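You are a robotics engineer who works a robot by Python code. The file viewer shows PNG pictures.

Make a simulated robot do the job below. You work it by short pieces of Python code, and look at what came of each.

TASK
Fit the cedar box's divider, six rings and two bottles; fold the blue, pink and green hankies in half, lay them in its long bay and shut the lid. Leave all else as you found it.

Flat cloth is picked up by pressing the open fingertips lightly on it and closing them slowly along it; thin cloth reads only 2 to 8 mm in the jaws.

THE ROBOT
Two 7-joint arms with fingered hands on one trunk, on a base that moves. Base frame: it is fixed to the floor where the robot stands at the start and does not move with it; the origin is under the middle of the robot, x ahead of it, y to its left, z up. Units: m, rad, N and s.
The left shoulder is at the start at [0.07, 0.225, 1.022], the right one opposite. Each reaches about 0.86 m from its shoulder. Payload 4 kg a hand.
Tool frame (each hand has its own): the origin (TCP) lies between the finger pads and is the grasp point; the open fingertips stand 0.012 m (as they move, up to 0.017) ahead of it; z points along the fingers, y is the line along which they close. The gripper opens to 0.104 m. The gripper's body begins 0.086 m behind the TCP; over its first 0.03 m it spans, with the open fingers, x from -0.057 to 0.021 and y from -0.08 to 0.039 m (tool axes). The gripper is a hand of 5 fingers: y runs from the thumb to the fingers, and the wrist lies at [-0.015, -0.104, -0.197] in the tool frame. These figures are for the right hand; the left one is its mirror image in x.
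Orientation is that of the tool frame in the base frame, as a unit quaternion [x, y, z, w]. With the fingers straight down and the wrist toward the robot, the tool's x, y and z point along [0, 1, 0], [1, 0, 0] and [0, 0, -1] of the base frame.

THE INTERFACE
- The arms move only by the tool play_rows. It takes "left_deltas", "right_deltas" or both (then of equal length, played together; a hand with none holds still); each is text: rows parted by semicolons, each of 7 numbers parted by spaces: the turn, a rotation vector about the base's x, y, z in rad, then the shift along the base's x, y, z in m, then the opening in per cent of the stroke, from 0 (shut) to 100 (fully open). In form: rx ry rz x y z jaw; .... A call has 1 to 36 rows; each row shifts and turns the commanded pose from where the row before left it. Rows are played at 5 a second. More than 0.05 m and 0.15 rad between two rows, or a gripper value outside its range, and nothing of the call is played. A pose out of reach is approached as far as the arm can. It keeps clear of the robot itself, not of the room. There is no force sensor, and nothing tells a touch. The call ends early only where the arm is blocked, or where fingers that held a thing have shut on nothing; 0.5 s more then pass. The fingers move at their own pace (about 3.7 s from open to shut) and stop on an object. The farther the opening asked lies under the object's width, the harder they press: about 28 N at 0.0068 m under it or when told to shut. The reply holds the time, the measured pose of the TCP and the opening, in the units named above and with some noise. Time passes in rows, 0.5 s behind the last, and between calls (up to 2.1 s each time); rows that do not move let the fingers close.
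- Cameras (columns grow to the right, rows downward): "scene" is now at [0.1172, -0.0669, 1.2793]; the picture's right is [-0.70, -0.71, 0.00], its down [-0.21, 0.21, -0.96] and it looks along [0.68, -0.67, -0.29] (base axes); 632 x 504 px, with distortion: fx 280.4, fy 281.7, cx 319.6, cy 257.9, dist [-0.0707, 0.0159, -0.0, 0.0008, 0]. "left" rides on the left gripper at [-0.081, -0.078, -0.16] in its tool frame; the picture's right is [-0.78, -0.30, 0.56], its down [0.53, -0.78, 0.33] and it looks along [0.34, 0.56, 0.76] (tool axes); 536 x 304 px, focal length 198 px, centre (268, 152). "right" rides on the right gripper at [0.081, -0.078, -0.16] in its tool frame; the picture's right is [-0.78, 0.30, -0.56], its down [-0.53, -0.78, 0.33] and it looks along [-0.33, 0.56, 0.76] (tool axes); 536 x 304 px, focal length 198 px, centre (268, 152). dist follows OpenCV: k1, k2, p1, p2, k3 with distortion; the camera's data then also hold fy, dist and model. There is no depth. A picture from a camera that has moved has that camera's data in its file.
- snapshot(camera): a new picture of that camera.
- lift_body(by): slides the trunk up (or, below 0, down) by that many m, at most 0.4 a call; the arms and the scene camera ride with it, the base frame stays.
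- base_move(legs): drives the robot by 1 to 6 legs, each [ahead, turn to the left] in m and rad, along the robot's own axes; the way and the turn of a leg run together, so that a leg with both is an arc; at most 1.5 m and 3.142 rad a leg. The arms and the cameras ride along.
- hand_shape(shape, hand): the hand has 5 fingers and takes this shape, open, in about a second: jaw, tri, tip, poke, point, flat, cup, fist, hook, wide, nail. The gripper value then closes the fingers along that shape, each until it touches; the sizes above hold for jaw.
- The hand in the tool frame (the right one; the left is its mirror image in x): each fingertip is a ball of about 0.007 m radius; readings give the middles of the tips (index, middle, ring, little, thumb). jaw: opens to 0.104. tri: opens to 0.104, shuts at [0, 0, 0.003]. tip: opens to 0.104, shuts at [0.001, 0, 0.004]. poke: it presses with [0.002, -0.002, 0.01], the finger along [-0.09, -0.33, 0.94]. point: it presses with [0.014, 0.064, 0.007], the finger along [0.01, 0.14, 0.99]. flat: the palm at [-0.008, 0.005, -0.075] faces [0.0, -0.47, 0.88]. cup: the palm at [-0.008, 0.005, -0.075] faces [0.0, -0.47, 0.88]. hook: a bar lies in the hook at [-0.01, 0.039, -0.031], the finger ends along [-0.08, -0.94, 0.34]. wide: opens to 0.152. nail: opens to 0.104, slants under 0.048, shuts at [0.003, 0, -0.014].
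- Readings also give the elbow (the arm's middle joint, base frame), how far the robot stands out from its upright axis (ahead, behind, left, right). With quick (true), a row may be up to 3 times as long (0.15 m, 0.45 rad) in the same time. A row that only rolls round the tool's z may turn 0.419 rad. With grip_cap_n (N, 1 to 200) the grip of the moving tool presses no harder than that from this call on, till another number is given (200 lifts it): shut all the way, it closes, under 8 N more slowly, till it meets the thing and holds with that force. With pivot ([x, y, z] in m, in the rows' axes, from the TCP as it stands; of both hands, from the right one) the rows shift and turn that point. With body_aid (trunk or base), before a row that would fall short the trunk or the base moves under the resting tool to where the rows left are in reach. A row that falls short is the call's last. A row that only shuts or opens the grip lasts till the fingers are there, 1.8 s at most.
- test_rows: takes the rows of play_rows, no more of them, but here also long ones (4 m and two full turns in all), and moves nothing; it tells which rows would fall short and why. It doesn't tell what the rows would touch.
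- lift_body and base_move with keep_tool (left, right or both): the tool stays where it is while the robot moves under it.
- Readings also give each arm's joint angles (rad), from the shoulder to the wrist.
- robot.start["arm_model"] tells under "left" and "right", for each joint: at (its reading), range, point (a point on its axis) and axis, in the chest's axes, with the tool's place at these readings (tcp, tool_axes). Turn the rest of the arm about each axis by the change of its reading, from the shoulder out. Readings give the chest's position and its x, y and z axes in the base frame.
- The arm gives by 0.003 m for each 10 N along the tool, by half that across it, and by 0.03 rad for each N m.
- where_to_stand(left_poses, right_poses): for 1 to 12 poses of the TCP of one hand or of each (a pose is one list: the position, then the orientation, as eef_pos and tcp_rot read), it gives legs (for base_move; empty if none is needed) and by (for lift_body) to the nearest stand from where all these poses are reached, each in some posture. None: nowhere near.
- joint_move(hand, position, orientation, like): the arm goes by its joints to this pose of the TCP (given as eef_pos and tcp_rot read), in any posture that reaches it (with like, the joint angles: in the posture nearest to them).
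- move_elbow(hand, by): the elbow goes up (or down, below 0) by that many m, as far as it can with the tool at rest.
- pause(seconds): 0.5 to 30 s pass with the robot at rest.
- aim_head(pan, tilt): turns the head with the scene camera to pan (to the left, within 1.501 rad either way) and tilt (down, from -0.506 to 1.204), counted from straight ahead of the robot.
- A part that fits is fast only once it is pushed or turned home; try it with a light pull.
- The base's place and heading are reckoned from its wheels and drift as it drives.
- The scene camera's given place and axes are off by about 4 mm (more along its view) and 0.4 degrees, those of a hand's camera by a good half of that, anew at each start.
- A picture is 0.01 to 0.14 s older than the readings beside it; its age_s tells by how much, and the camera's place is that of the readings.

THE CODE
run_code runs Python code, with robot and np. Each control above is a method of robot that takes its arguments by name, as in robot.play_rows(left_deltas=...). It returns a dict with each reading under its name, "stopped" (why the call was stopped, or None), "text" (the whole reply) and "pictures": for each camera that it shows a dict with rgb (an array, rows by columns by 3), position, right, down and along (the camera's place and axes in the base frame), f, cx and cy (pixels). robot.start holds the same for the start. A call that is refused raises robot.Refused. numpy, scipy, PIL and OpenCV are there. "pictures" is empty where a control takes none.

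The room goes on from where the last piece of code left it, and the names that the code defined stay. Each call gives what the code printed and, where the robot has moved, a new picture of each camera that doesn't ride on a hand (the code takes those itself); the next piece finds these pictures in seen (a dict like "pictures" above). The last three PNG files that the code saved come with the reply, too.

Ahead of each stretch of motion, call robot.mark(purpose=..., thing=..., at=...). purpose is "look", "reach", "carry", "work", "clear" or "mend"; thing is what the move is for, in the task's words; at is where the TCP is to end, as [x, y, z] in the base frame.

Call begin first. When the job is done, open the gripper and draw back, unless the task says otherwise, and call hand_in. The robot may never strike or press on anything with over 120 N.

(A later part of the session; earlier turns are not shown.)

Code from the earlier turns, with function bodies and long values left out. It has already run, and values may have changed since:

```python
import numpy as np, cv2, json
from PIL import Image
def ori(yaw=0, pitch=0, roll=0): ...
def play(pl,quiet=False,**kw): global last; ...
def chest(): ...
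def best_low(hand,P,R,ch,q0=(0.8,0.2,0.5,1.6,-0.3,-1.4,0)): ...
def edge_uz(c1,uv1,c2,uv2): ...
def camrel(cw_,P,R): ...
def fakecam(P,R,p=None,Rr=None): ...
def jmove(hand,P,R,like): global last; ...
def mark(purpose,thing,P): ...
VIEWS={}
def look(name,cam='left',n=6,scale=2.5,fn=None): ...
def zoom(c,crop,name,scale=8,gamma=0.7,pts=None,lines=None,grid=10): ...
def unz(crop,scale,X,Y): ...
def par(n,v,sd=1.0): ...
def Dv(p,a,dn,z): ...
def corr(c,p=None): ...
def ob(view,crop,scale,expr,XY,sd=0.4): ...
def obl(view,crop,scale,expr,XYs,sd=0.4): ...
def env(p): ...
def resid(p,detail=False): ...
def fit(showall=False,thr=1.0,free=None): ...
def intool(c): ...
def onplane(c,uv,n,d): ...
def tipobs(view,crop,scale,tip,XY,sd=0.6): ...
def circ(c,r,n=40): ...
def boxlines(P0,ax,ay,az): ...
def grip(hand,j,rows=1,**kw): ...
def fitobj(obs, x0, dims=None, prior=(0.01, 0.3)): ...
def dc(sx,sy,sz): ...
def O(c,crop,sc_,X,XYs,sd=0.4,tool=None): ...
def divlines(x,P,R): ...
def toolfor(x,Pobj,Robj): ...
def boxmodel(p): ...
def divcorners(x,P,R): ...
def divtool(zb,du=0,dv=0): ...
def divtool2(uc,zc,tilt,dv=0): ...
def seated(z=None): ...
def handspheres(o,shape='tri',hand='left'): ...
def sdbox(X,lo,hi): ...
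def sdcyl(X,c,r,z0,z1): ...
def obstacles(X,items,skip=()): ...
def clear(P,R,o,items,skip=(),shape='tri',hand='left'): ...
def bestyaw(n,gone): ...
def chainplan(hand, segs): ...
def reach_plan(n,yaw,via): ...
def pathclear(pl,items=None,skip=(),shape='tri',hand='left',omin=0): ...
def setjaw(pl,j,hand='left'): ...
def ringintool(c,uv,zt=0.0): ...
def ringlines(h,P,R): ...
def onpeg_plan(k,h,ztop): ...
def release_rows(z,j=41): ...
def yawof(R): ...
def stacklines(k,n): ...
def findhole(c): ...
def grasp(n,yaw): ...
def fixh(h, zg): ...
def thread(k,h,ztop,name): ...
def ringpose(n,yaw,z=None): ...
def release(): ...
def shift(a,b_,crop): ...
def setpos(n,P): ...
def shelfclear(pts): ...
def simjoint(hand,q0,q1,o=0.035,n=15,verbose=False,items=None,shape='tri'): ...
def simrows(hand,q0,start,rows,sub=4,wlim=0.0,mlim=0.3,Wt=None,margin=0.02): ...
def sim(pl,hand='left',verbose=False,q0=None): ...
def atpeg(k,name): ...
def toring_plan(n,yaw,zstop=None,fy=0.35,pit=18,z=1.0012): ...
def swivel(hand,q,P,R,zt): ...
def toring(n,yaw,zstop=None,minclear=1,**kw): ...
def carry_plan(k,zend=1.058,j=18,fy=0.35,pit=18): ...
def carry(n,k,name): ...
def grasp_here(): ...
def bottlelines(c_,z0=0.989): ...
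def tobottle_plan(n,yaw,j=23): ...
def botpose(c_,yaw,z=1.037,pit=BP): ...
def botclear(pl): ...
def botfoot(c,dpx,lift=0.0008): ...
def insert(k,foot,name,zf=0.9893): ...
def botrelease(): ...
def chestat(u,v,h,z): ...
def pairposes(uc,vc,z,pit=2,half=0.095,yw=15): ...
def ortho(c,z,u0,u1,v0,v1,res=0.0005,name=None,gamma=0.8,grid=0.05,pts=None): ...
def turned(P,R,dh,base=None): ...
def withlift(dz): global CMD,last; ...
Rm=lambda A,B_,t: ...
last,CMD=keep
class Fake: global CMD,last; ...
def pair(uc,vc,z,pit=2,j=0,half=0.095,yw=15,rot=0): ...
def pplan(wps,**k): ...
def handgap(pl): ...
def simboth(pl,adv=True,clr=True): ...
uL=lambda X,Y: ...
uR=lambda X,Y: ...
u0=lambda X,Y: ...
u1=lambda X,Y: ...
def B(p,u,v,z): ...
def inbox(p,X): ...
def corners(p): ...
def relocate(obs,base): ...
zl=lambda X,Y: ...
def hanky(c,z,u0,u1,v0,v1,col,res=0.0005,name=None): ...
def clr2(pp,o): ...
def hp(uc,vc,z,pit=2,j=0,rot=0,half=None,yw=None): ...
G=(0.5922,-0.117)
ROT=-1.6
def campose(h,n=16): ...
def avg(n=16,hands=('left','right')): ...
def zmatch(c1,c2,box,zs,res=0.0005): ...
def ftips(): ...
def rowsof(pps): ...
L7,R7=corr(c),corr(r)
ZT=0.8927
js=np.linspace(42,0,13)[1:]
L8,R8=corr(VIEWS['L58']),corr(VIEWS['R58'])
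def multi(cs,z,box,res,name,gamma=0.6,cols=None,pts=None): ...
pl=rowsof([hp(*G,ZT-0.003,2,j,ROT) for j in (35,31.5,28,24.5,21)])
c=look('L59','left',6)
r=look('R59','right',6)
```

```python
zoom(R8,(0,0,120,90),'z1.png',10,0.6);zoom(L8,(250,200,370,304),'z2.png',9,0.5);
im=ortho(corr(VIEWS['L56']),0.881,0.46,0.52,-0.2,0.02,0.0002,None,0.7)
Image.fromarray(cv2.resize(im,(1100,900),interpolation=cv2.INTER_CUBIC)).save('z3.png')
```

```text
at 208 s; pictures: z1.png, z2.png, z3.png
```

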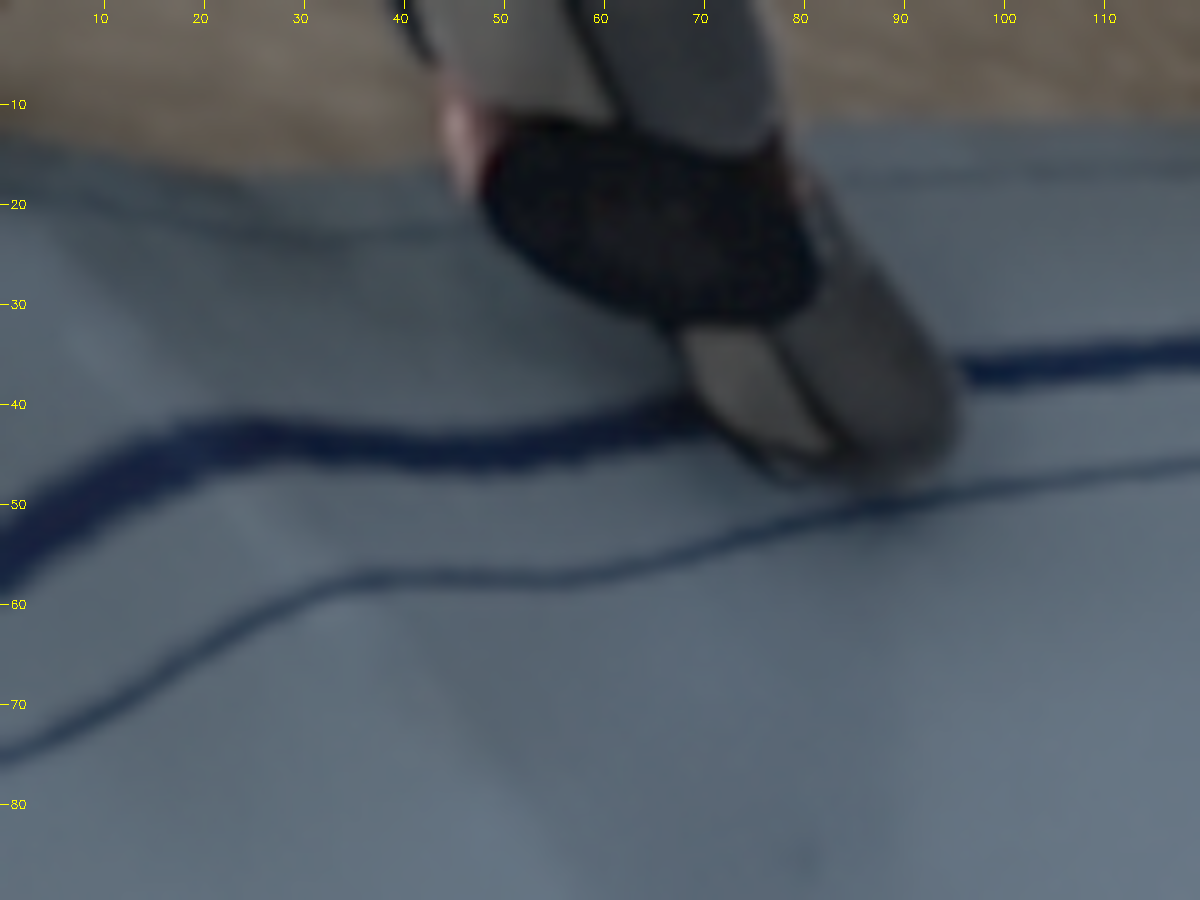

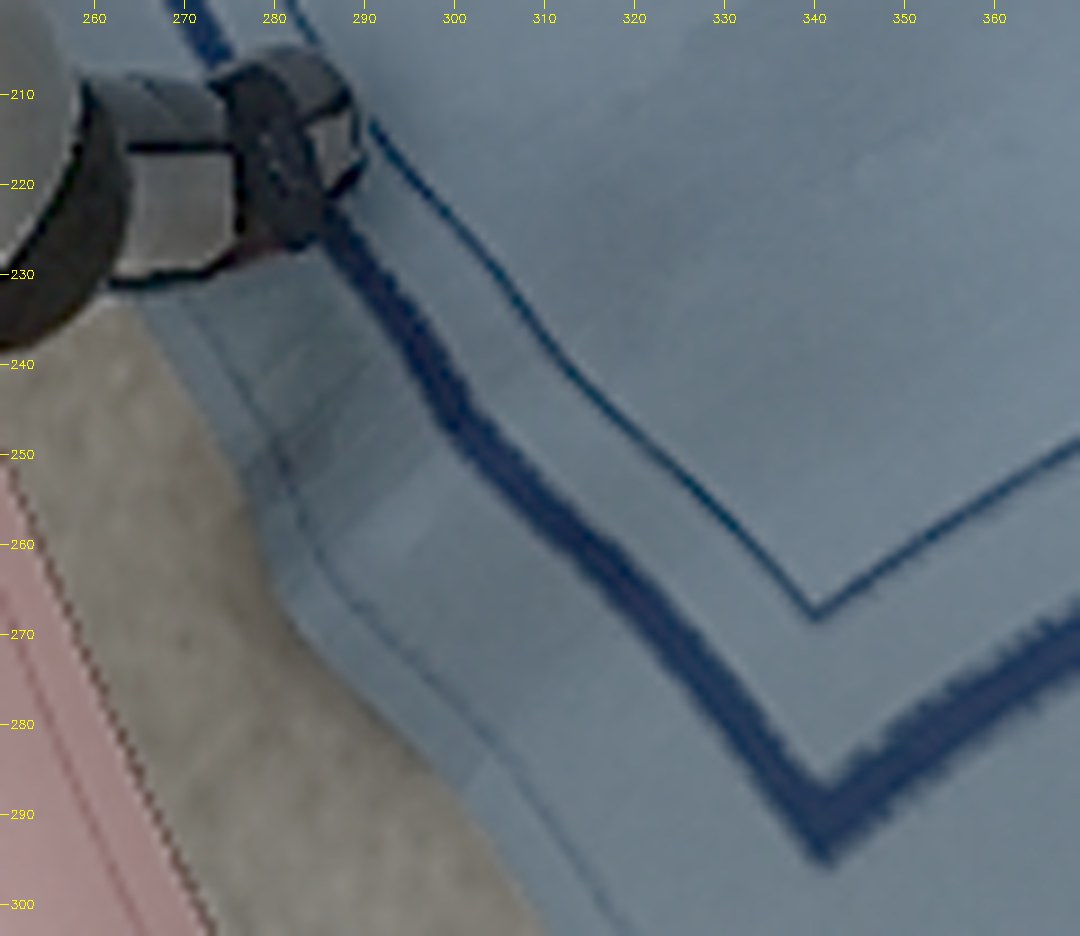

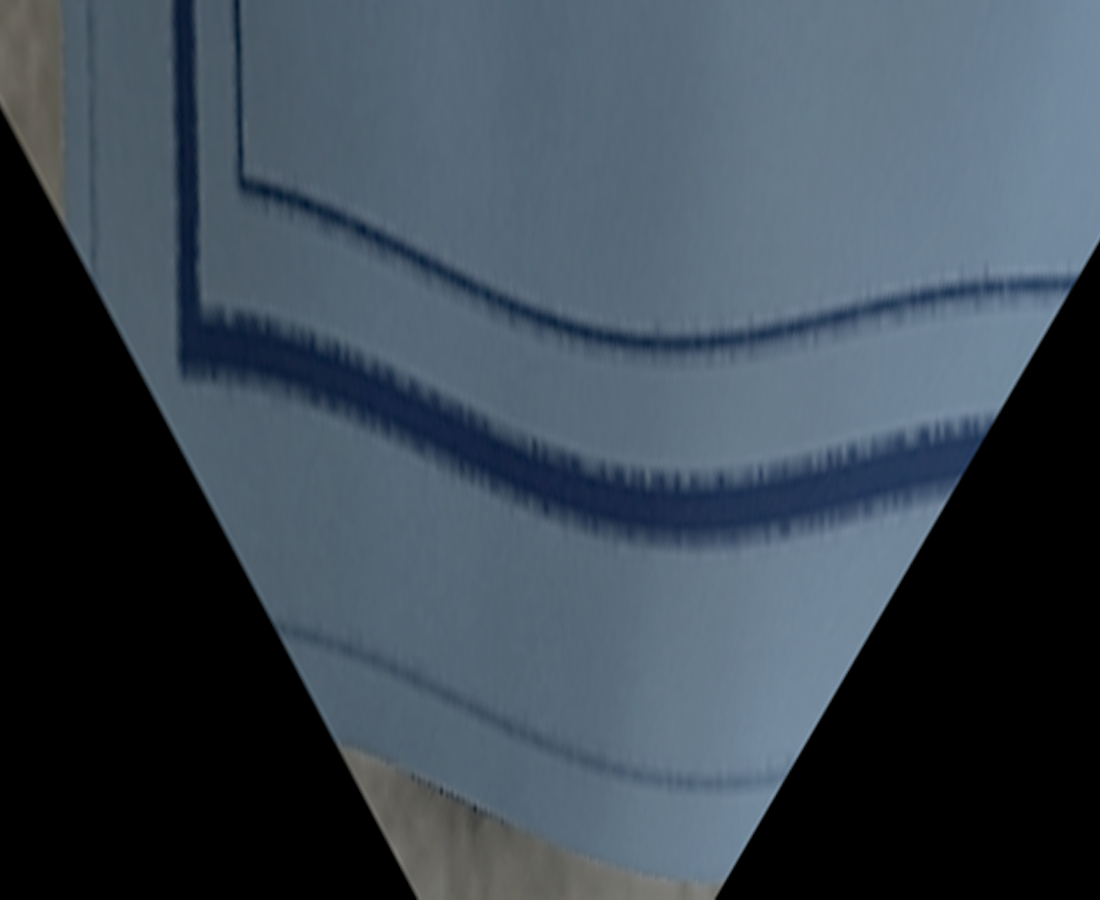

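```python
G=(0.5912,-0.117)
seq=[hp(*G,0.896,2,21,ROT)]+[hp(*G,0.8985,1.5,j,ROT) for j in np.linspace(26,72,9)]+[hp(*G,0.896,1,72,ROT),hp(*G,0.893,1,72,ROT),hp(*G,0.8913,1,72,ROT)]
pl=rowsof(seq)
mark('mend','blue hanky',pl['left'][-1][0])
o=play(pl,grip_cap_n=200);ftips()
c=look('L60','left',6,fn=False);r=look('R60','right',6,fn=False)
multi([corr(c),corr(r)],0.881,(0.46,0.73,-0.26,0.02),0.0004,'oo.png')
```

```text
t=212.1 left: P [ 0.5934 -0.027   0.8914] err mm [-0.3  0.1  0.1] rot err deg [ 0.2 -0.  -0. ] w 0.0728 elbow [0.412 0.321 1.098] q [0.253, 0.368, -1.141, 1.827, -0.188, -1.241, 1.066] chest z 1.4006
t=212.1 right: P [ 0.5886 -0.2074  0.8914] err mm [-0.1 -0.4  0.1] rot err deg [-0.2 -0.1 -0. ] w 0.0732 elbow [ 0.195 -0.351  1.105] q [-0.108, 0.487, -0.428, 1.89, 0.337, -0.908, 0.079] chest z 1.4006
left tips z [0.8879 0.8876 0.888 ] tool mm [[-9.3, 43.8, 4.2], [9.1, 44.0, 4.6], [1.3, -45.8, 2.6]]
right tips z [0.888  0.888  0.8869] tool mm [[8.8, 44.7, 4.2], [-7.7, 43.7, 4.2], [-0.9, -46.4, 3.6]]
at 212 s; pictures: scene, oo.png
```

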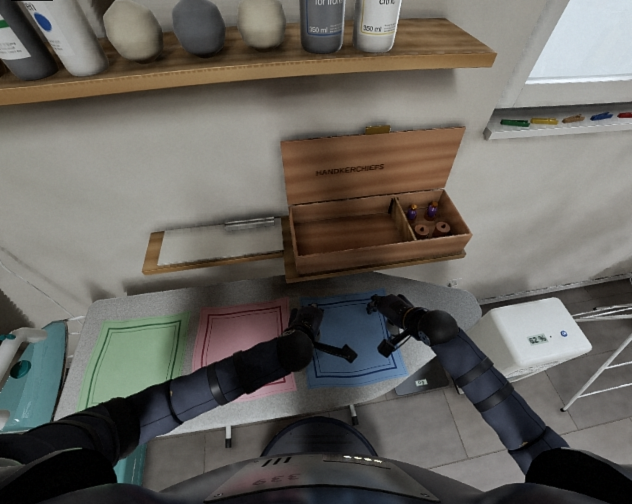

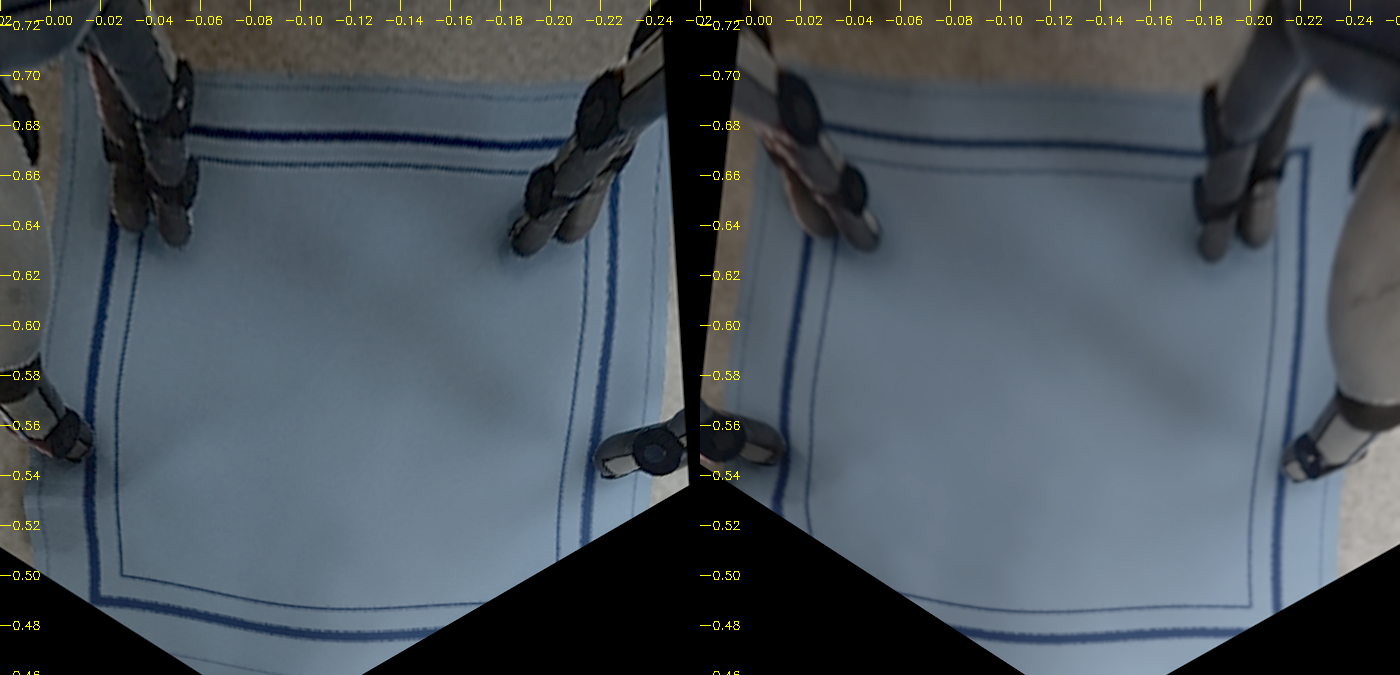

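```python
G=(0.581,-0.1175);ROT=-2.5
seq=[hp(0.589,-0.117,0.895,1,72,-1.8),hp(*G,0.895,1,72,ROT),hp(*G,0.8915,1,72,ROT),hp(*G,0.8895,1,72,ROT)]
pl=rowsof(seq)
mark('mend','blue hanky',pl['left'][-1][0])
o=play(pl);ftips()
c=look('L61','left',6,fn=False);r=look('R61','right',6,fn=False)
multi([corr(c),corr(r)],0.881,(0.44,0.71,-0.26,0.02),0.0004,'oo.png')
zoom(corr(c),(300,0,520,80),'z1.png',6,0.6);zoom(corr(r),(0,0,220,80),'z2.png',6,0.6);
```

```text
t=213.4 left: P [ 0.5842 -0.0278  0.8912] err mm [-0.7 -0.3  1.7] rot err deg [ 0.2  0.1 -0.1] w 0.0732 elbow [0.408 0.323 1.098] q [0.241, 0.37, -1.15, 1.84, -0.195, -1.241, 1.061] chest z 1.4007
t=213.4 right: P [ 0.5772 -0.2076  0.8911] err mm [ 0.1 -0.2  1.6] rot err deg [-0.2  0.  -0. ] w 0.0734 elbow [ 0.184 -0.35   1.106] q [-0.143, 0.49, -0.417, 1.918, 0.312, -0.909, 0.099] chest z 1.4007
left tips z [0.8876 0.8872 0.8887] tool mm [[-9.3, 43.8, 4.2], [9.1, 44.0, 4.6], [-0.4, -46.3, 1.8]]
right tips z [0.8876 0.8879 0.8871] tool mm [[8.8, 44.7, 4.2], [-9.1, 43.8, 3.9], [-0.7, -45.3, 3.3]]
at 213 s; pictures: scene, oo.png, z1.png, z2.png
```

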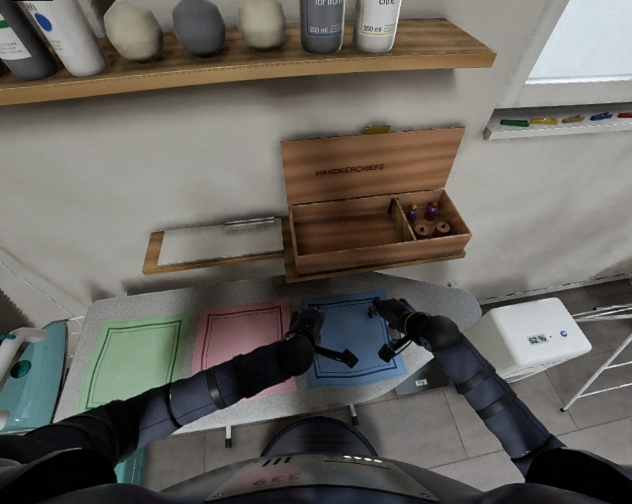

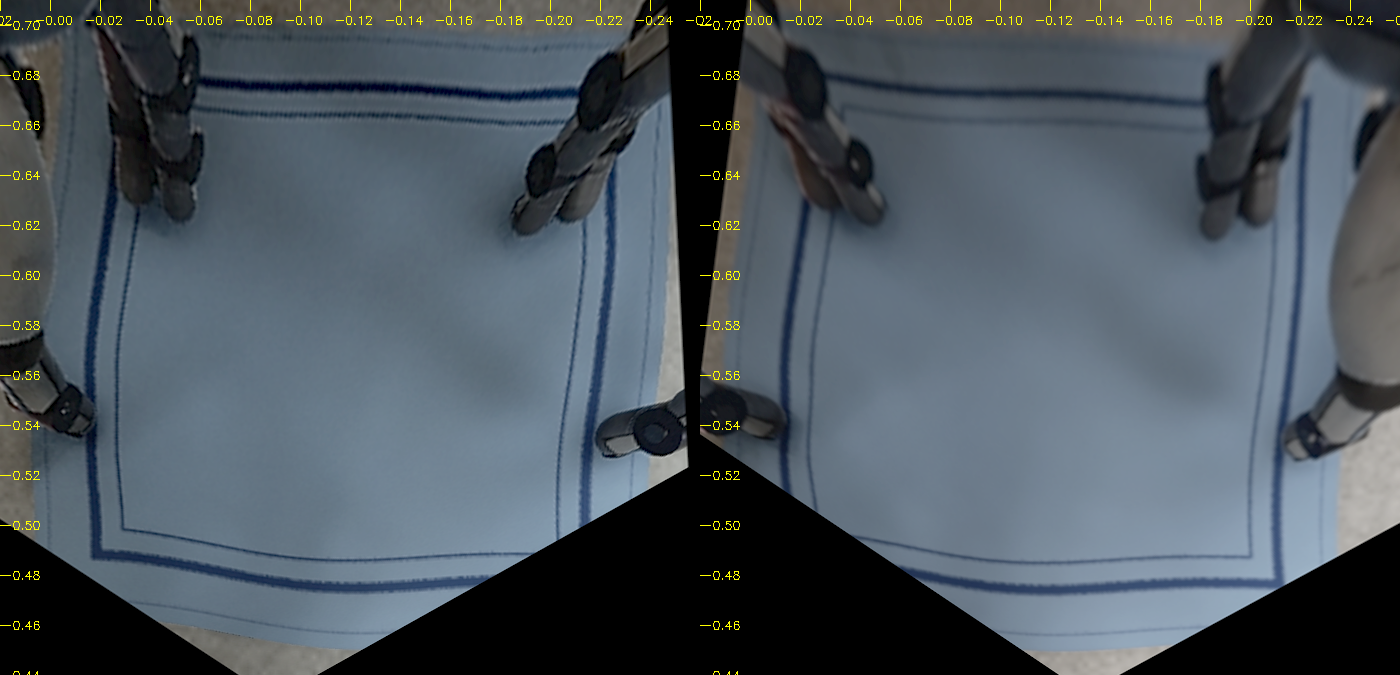

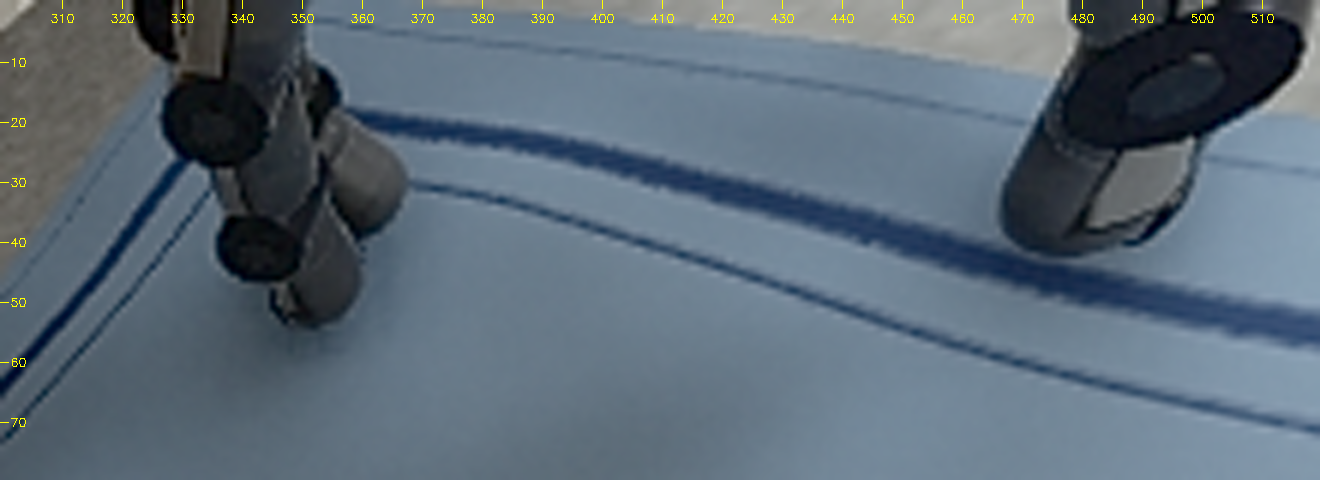

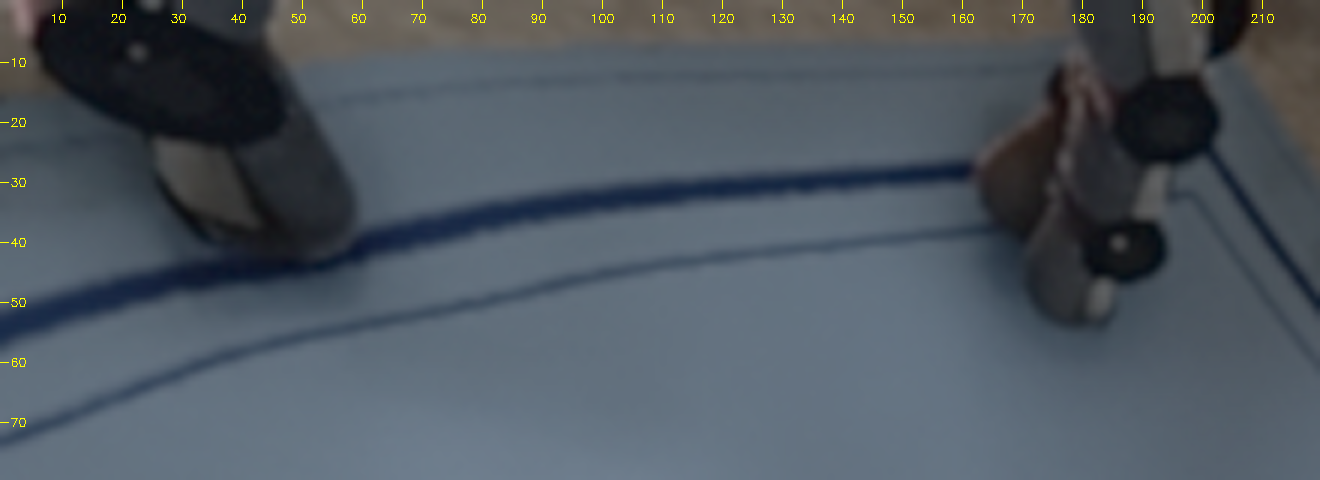

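```python
js=[68.5,65,61.5,58,54.5]
pl=rowsof([hp(*G,z,1,j,ROT) for j,z in zip(js,np.linspace(0.8897,0.8903,5))])
mark('work','blue hanky',pl['left'][-1][0])
o=play(pl);ftips()
c=look('L62','left',6);r=look('R62','right',6)
multi([corr(c),corr(r)],0.881,(0.44,0.71,-0.26,0.02),0.0004,'oo.png')
```

```text
STOPPED stopped in row 4 (left hand): the held thing left the tool; the commanded pose is now the measured one
time_s: 216.5
left_eef_pos: [0.5484, -0.2077, 0.892]
left_tcp_rot: [0.901, 0.434, 0.005, 0.007]
left_width: 0.066
left_shape: tri
left_fingertips: [[-0.009, 0.0375, 0.0033], [0.0088, 0.0371, 0.0037], [0.0247, -0.0079, -0.0554], [0.0364, -0.0076, -0.0616], [0.0003, -0.0437, 0.0035]]
left_joint angles: [0.241, 0.372, -1.148, 1.845, -0.197, -1.243, 1.059]
left_elbow: [0.489, 0.181, 1.097]
right_eef_pos: [0.4859, -0.3759, 0.8916]
right_tcp_rot: [0.722, 0.692, 0.004, 0.006]
right_width: 0.066
right_shape: tri
right_fingertips: [[0.0088, 0.0368, 0.0034], [-0.0071, 0.0366, 0.0039], [-0.025, -0.0072, 
t=216.5 left: P [ 0.5857 -0.0281  0.892 ] err mm [0. 0. 0.] rot err deg [0. 0. 0.] w 0.066 elbow [0.409 0.323 1.097] q [0.241, 0.372, -1.148, 1.845, -0.197, -1.243, 1.059] chest z 1.4003
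t=216.5 right: P [ 0.5783 -0.2074  0.8916] err mm [0. 0. 0.] rot err deg [0. 0. 0.] w 0.066 elbow [ 0.185 -0.349  1.106] q [-0.141, 0.489, -0.417, 1.922, 0.312, -0.915, 0.099] chest z 1.4003
left tips z [0.8893 0.889  0.8878] tool mm [[-9.0, 37.5, 3.3], [8.8, 37.1, 3.7], [0.3, -43.7, 3.5]]
right tips z [0.8887 0.8882 0.8883] tool mm [[8.8, 36.8, 3.4], [-7.1, 36.6, 3.9], [-0.6, -46.7, 2.6]]
at 217 s; pictures: scene, L62.png, R62.png, oo.png
```

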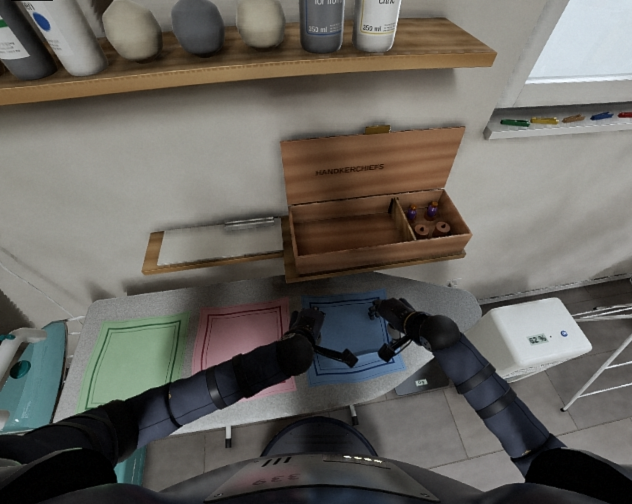

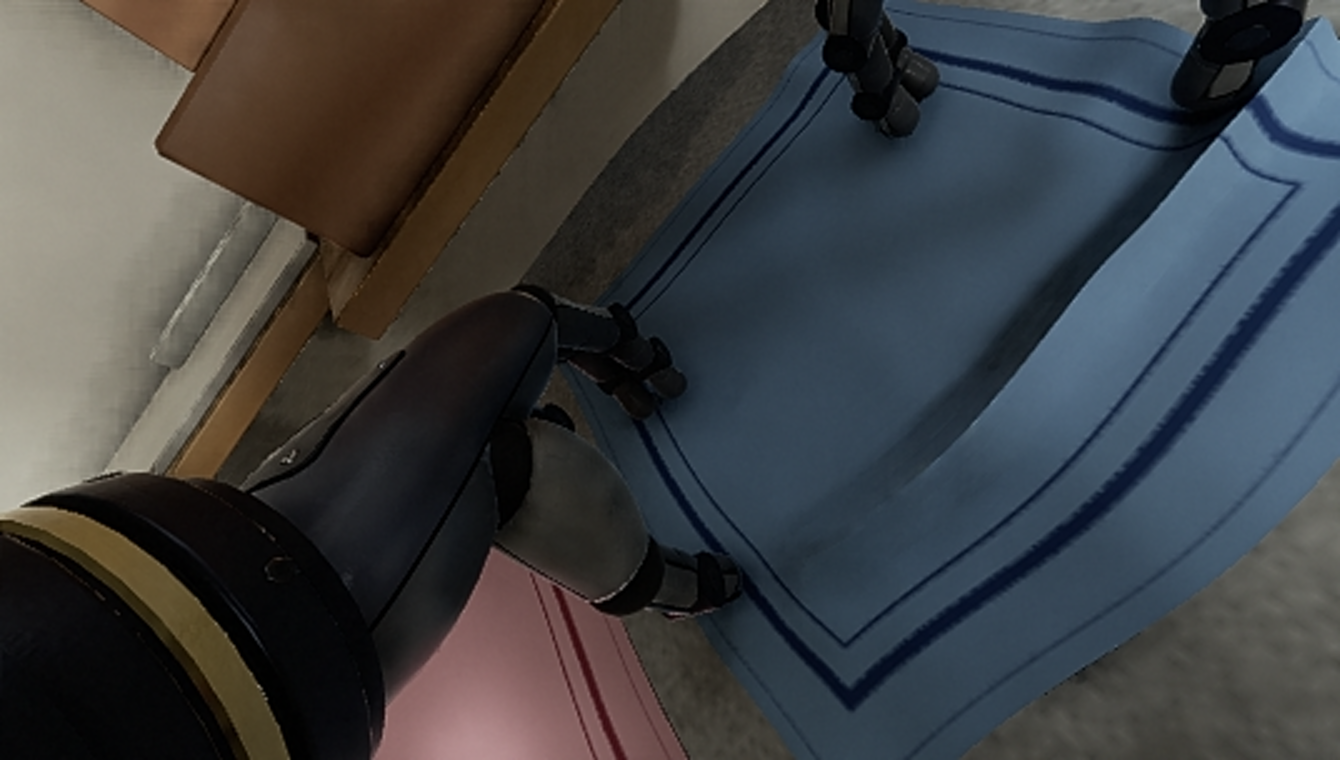

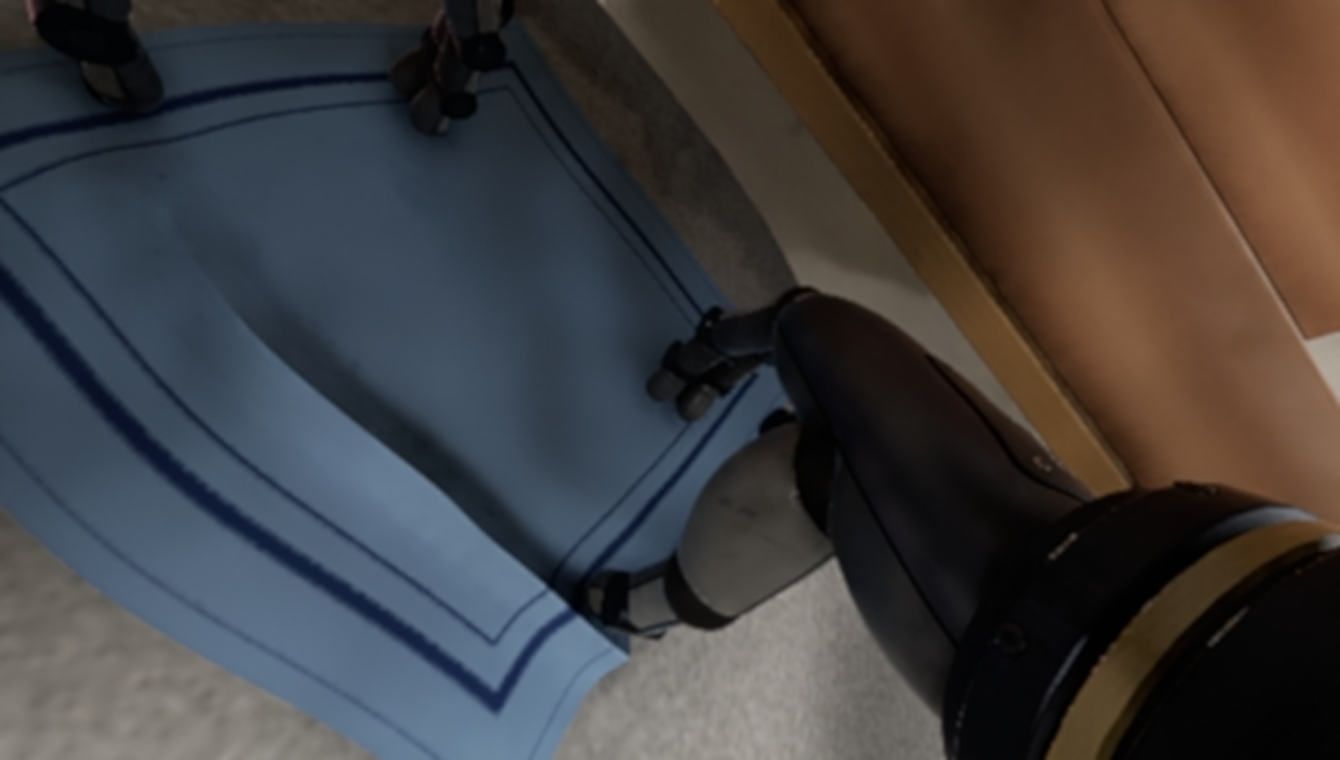

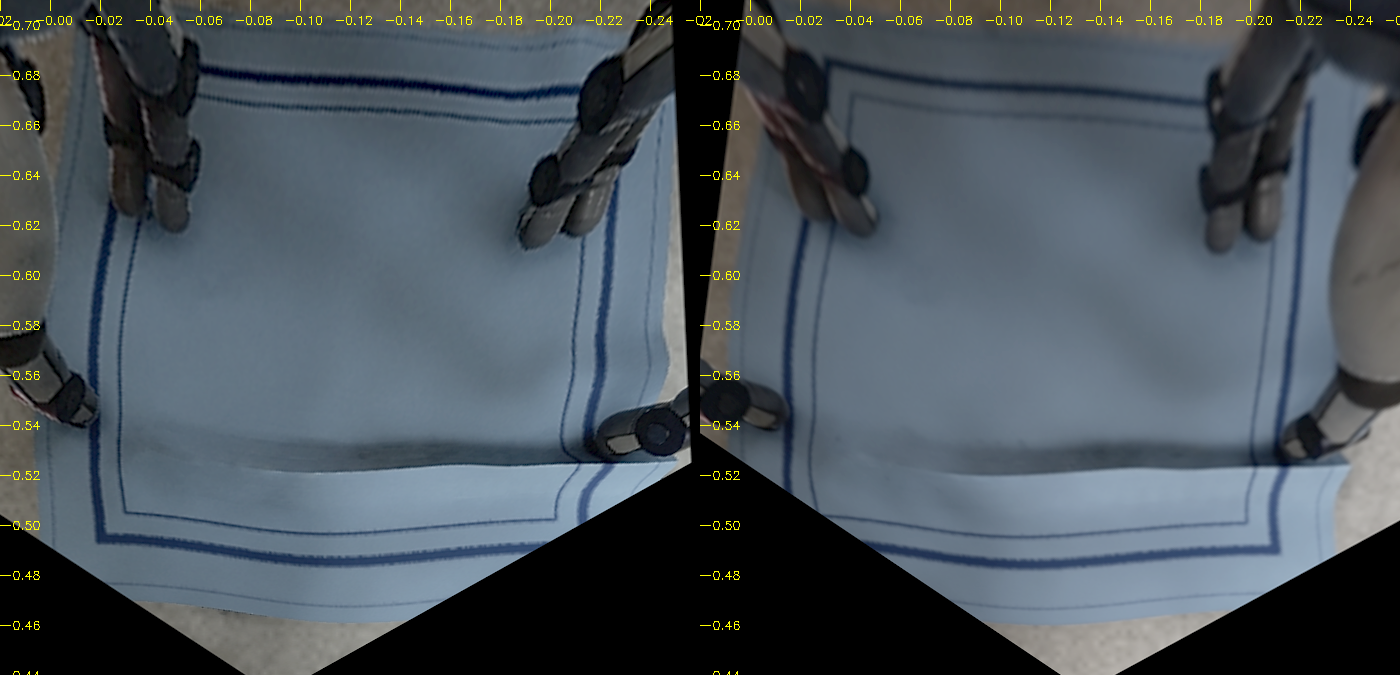

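```python
G=(0.583,-0.1175);ROT=-3.0
for h in CMD: CMD[h][2]=60
pl=rowsof([hp(*G,0.8905,1,0,ROT)]*14)
mark('work','blue hanky',pl['left'][-1][0])
o=play(pl,grip_cap_n=5);ftips()
c=look('L63','left',6);r=look('R63','right',6)
multi([corr(c),corr(r)],0.881,(0.44,0.71,-0.26,0.02),0.0004,'oo.png')
```

```text
t=219.8 left: P [ 0.5872 -0.0272  0.8924] err mm [-0.5  0.5  1.9] rot err deg [ 0.1 -0.1 -0.1] w 0.0 elbow [0.41  0.325 1.098] q [0.246, 0.377, -1.148, 1.843, -0.187, -1.234, 1.052] chest z 1.4005
t=219.8 right: P [ 0.5783 -0.207   0.8929] err mm [-0.   0.3  2.4] rot err deg [ 0.1 -0.4  0.1] w 0.0 elbow [ 0.184 -0.348  1.106] q [-0.148, 0.487, -0.412, 1.923, 0.307, -0.906, 0.106] chest z 1.4005
left tips z [0.8892 0.8875 0.8885] tool mm [[-9.3, -1.0, 3.2], [9.5, 0.1, 4.9], [-0.3, -6.3, 3.8]]
right tips z [0.8892 0.8888 0.8885] tool mm [[8.2, -0.7, 3.7], [-7.3, 3.3, 4.2], [0.1, -12.6, 4.1]]
at 220 s; pictures: scene, L63.png, R63.png, oo.png
```

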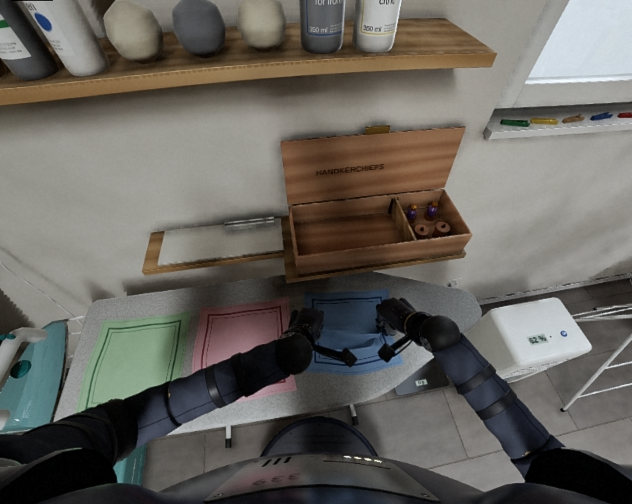

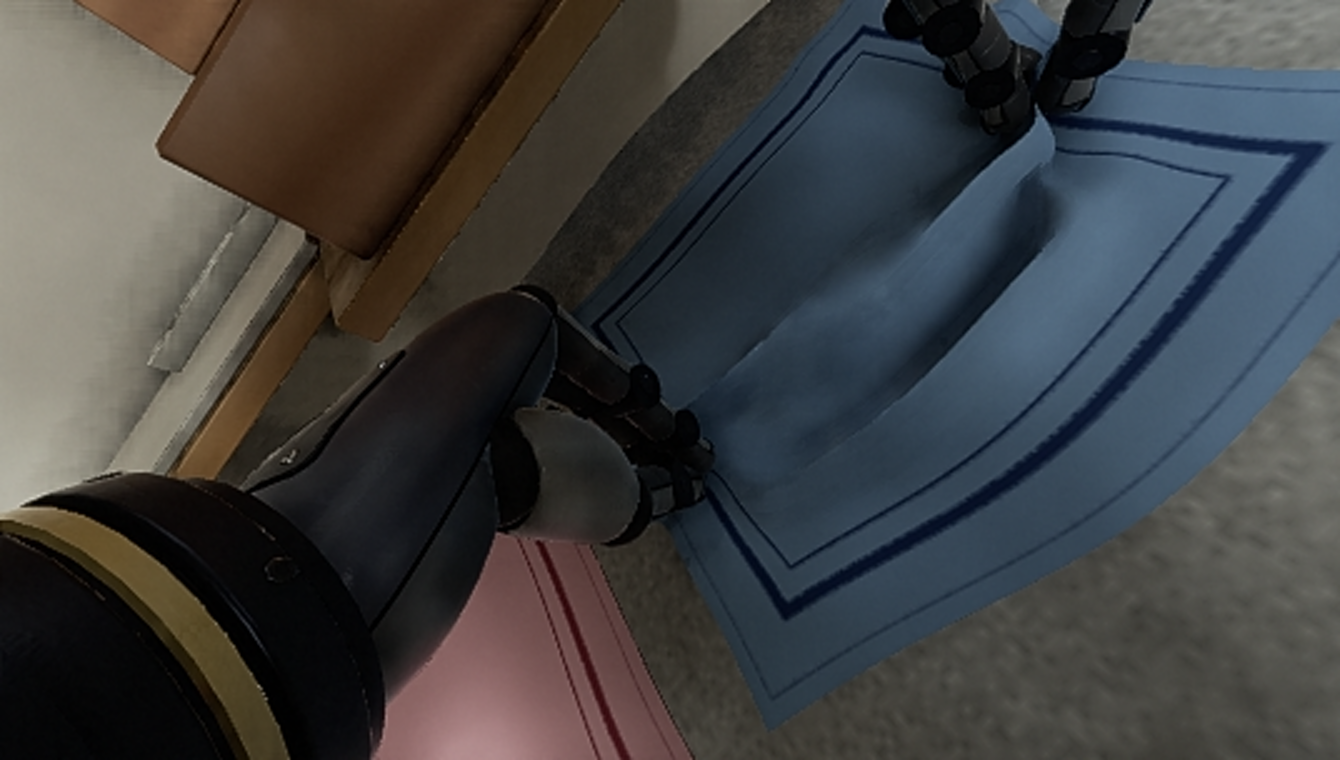

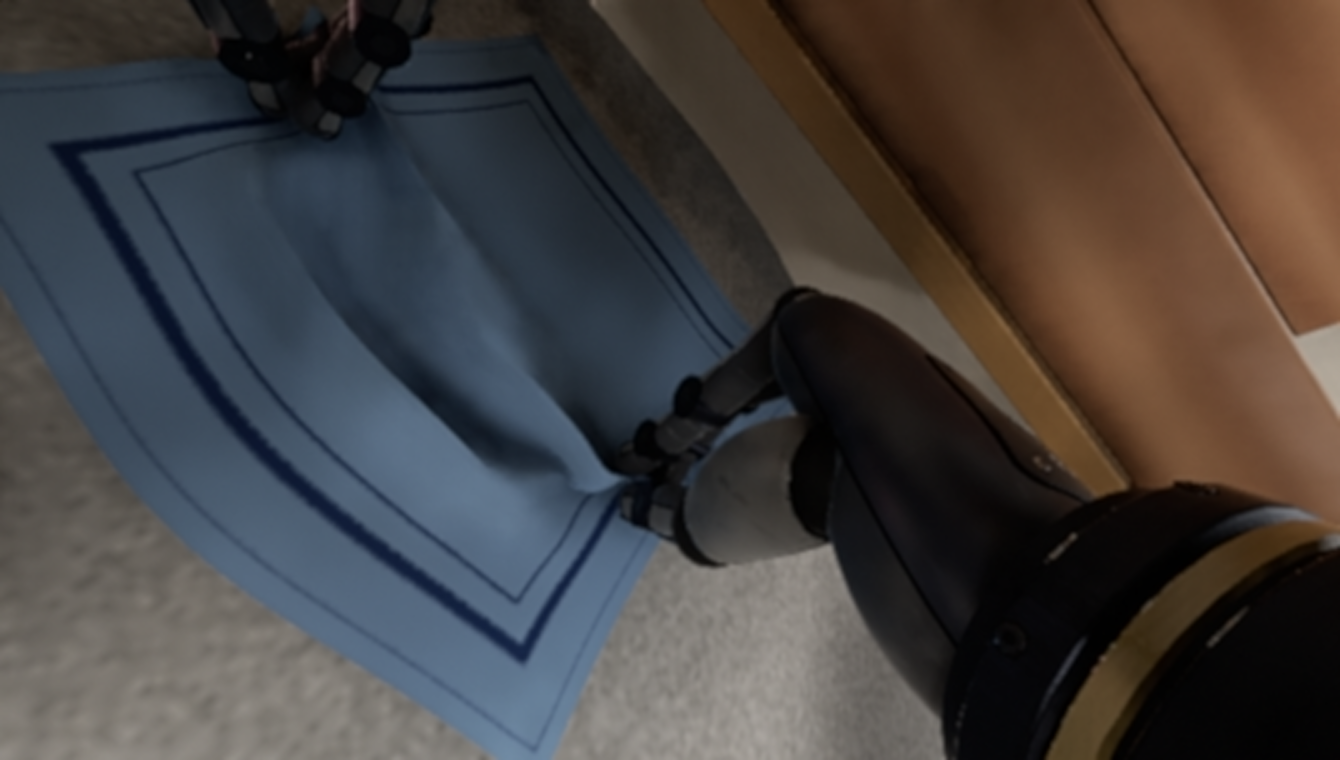

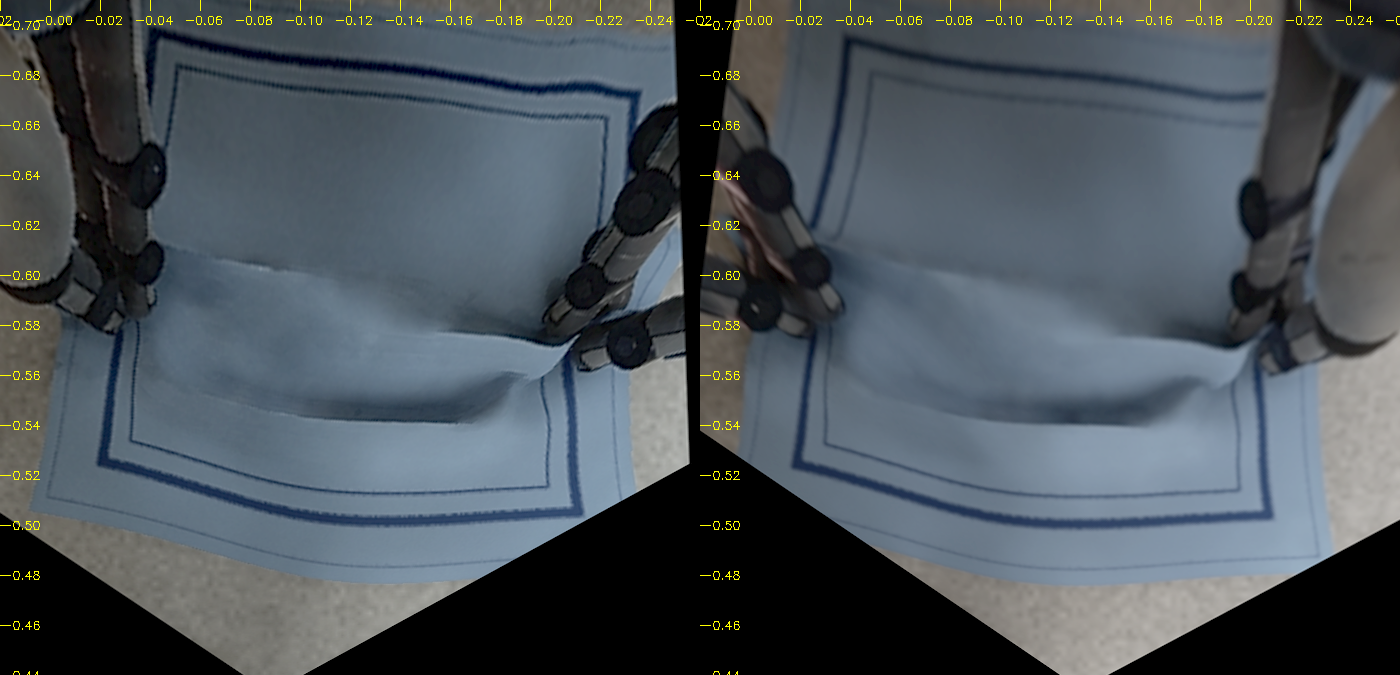

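```python
c=look('L63','left',16,fn=False);r=look('R63','right',16,fn=False)
zoom(c,(330,0,480,100),'z1.png',8,0.5);zoom(r,(60,0,210,100),'z2.png',8,0.5);zoom(c,(220,130,340,250),'z3.png',8,0.45);
```

```text
at 220 s; pictures: z1.png, z2.png, z3.png
```

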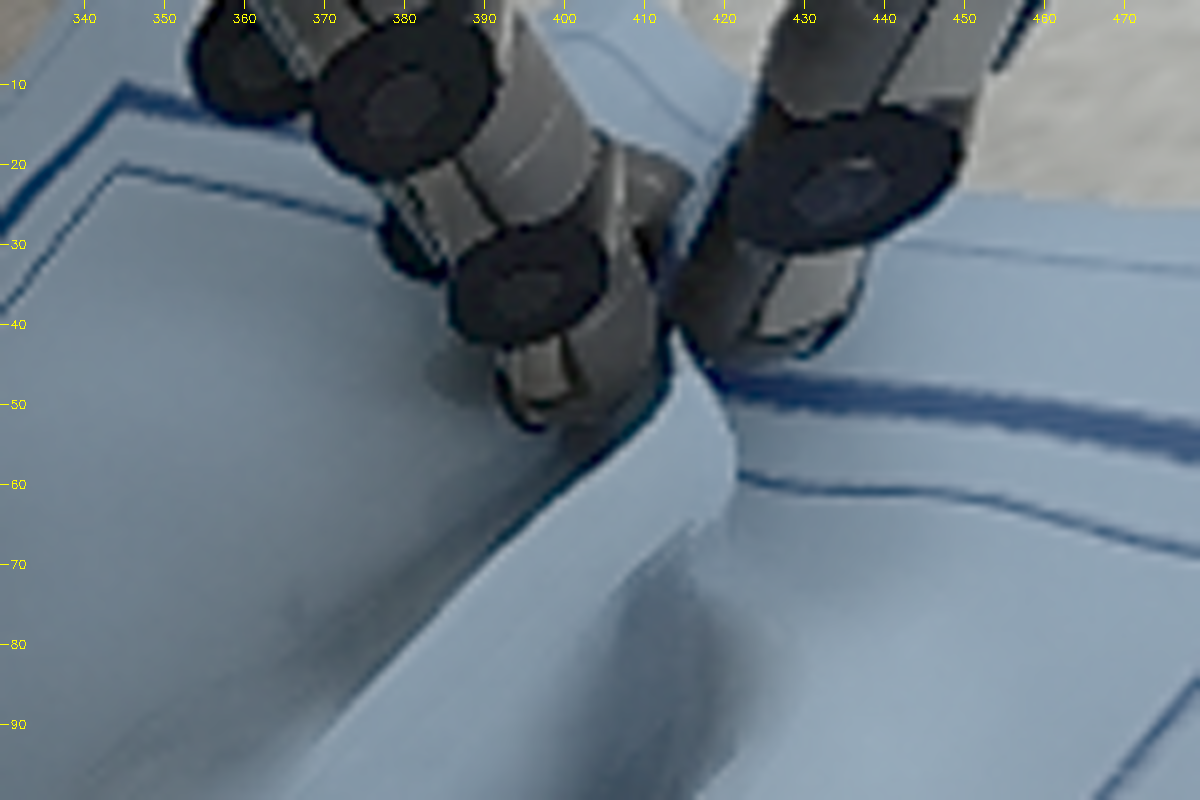

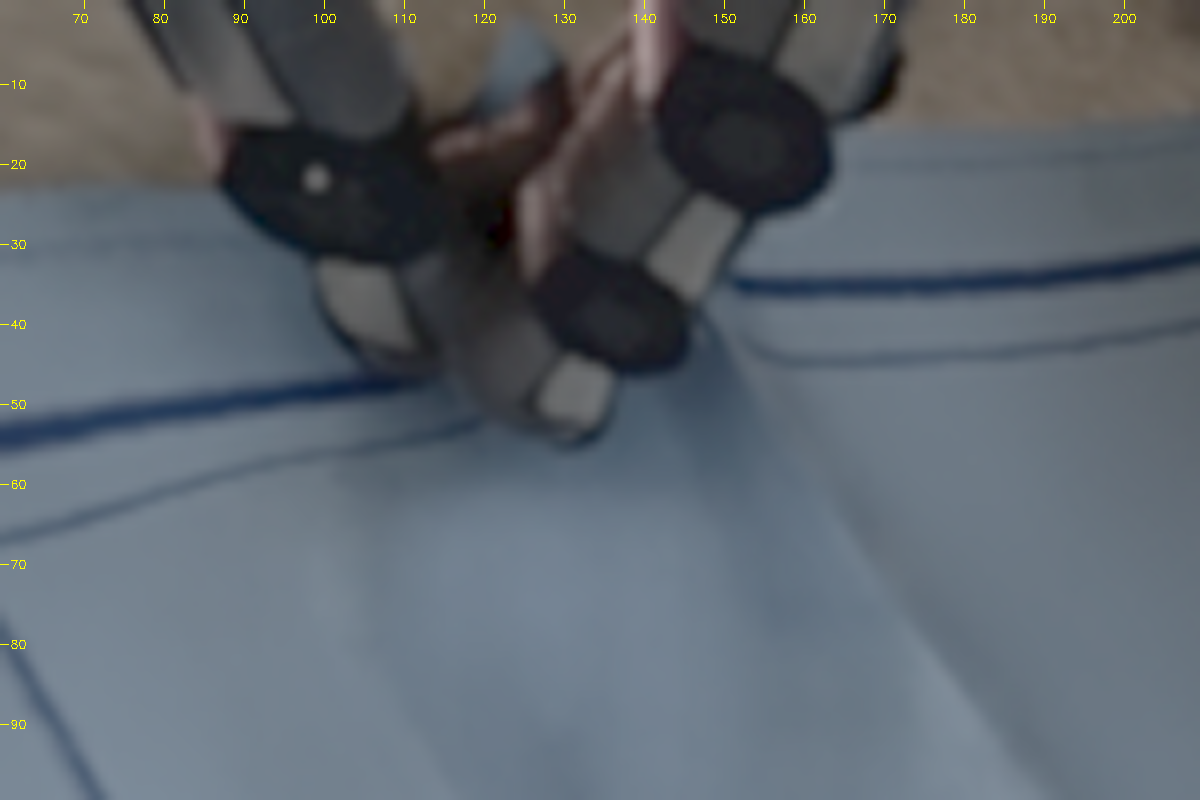

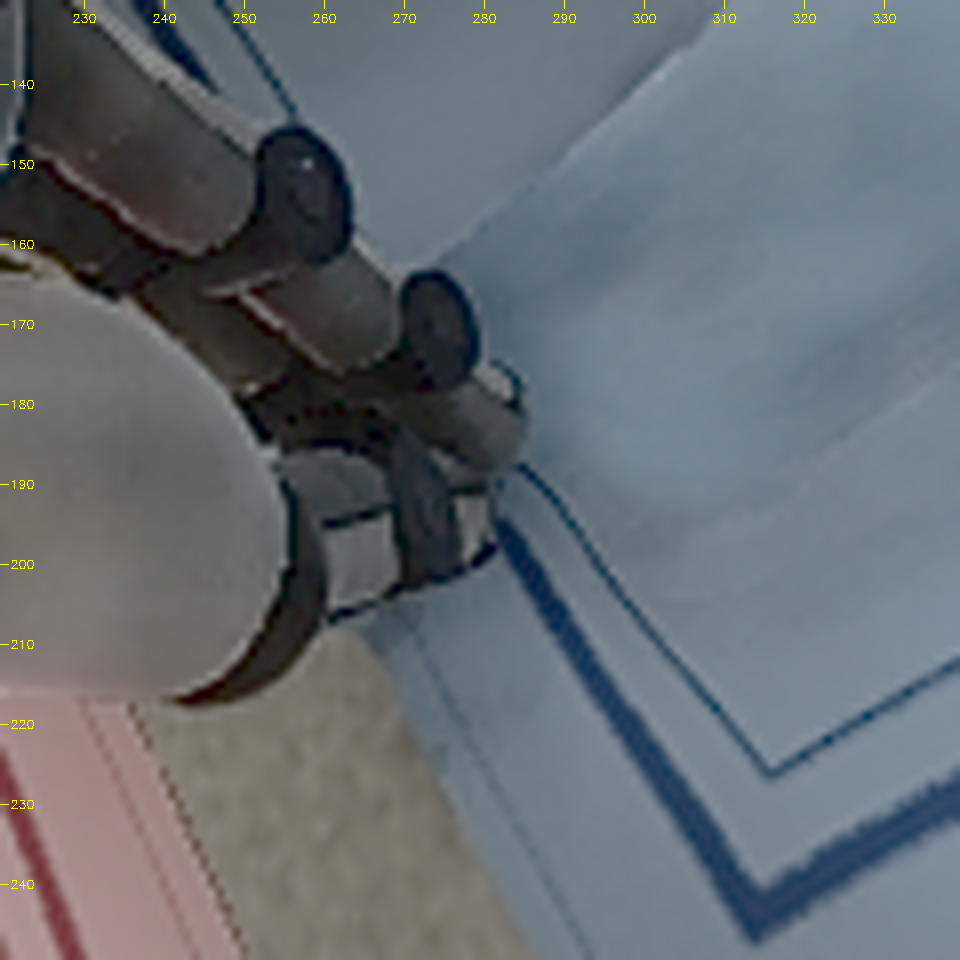

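```python
PL,RL,_=CMD['left'];PR,RR,_=CMD['right']
yR=RR[:,1].copy();yR[2]=0;yR/=np.linalg.norm(yR)
n=11
left=[];right=[]
for i in range(n):
    t=(i+1)/n
    z=np.interp(i,[0,1,2,3],[0.897,0.906,0.914,0.918]);s=np.clip((i-2)/7,0,1);s=s*s*(3-2*s)
    left.append((np.r_[PL[:2]*(1-s)+np.array([0.607,-0.033])*s,z],ori(-21-2*s,1-s),float(np.interp(i,[1,10],[0,46]))))
    right.append((np.r_[(PR-yR*0.012*min(1,(i+1)/9))[:2],0.8912],ori(15,1+min(1,i+1)),float(np.interp(i,[-1,8],[0,46]))))
left+= [left[-1]]*2
right+=[(right[-1][0]+[0,0,0.003],right[-1][1],46),(right[-1][0]+[0,0,0.007],ori(15,1),46)]
pl={'left':left,'right':right};print(handgap(pl))
mark('mend','blue hanky',left[-1][0])
o=play(pl);ftips()
c=look('L64','left',6);r=look('R64','right',6)
multi([corr(c),corr(r)],0.881,(0.44,0.73,-0.27,0.02),0.0004,'oo.png')
```

```text
0.026
t=223.1 left: P [ 0.6069 -0.0327  0.9181] err mm [-0.1  0.3  0.1] rot err deg [ 0.   0.  -0.1] w 0.0476 elbow [0.428 0.32  1.104] q [0.307, 0.372, -1.11, 1.871, -0.08, -1.274, 0.963] chest z 1.4005
t=223.1 right: P [ 0.5672 -0.2107  0.899 ] err mm [ 0.5 -0.2  0.8] rot err deg [ 0.2 -0.2  0.1] w 0.0482 elbow [ 0.173 -0.354  1.11 ] q [-0.182, 0.511, -0.398, 1.969, 0.312, -0.915, 0.115] chest z 1.4005
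left tips z [0.9139 0.9143 0.9151] tool mm [[-8.7, 30.7, 4.2], [9.6, 31.1, 3.8], [0.4, -32.3, 3.0]]
right tips z [0.8958 0.8963 0.8954] tool mm [[9.3, 31.3, 3.9], [-9.6, 31.7, 3.4], [0.7, -32.3, 2.9]]
at 223 s; pictures: scene, L64.png, R64.png, oo.png
```

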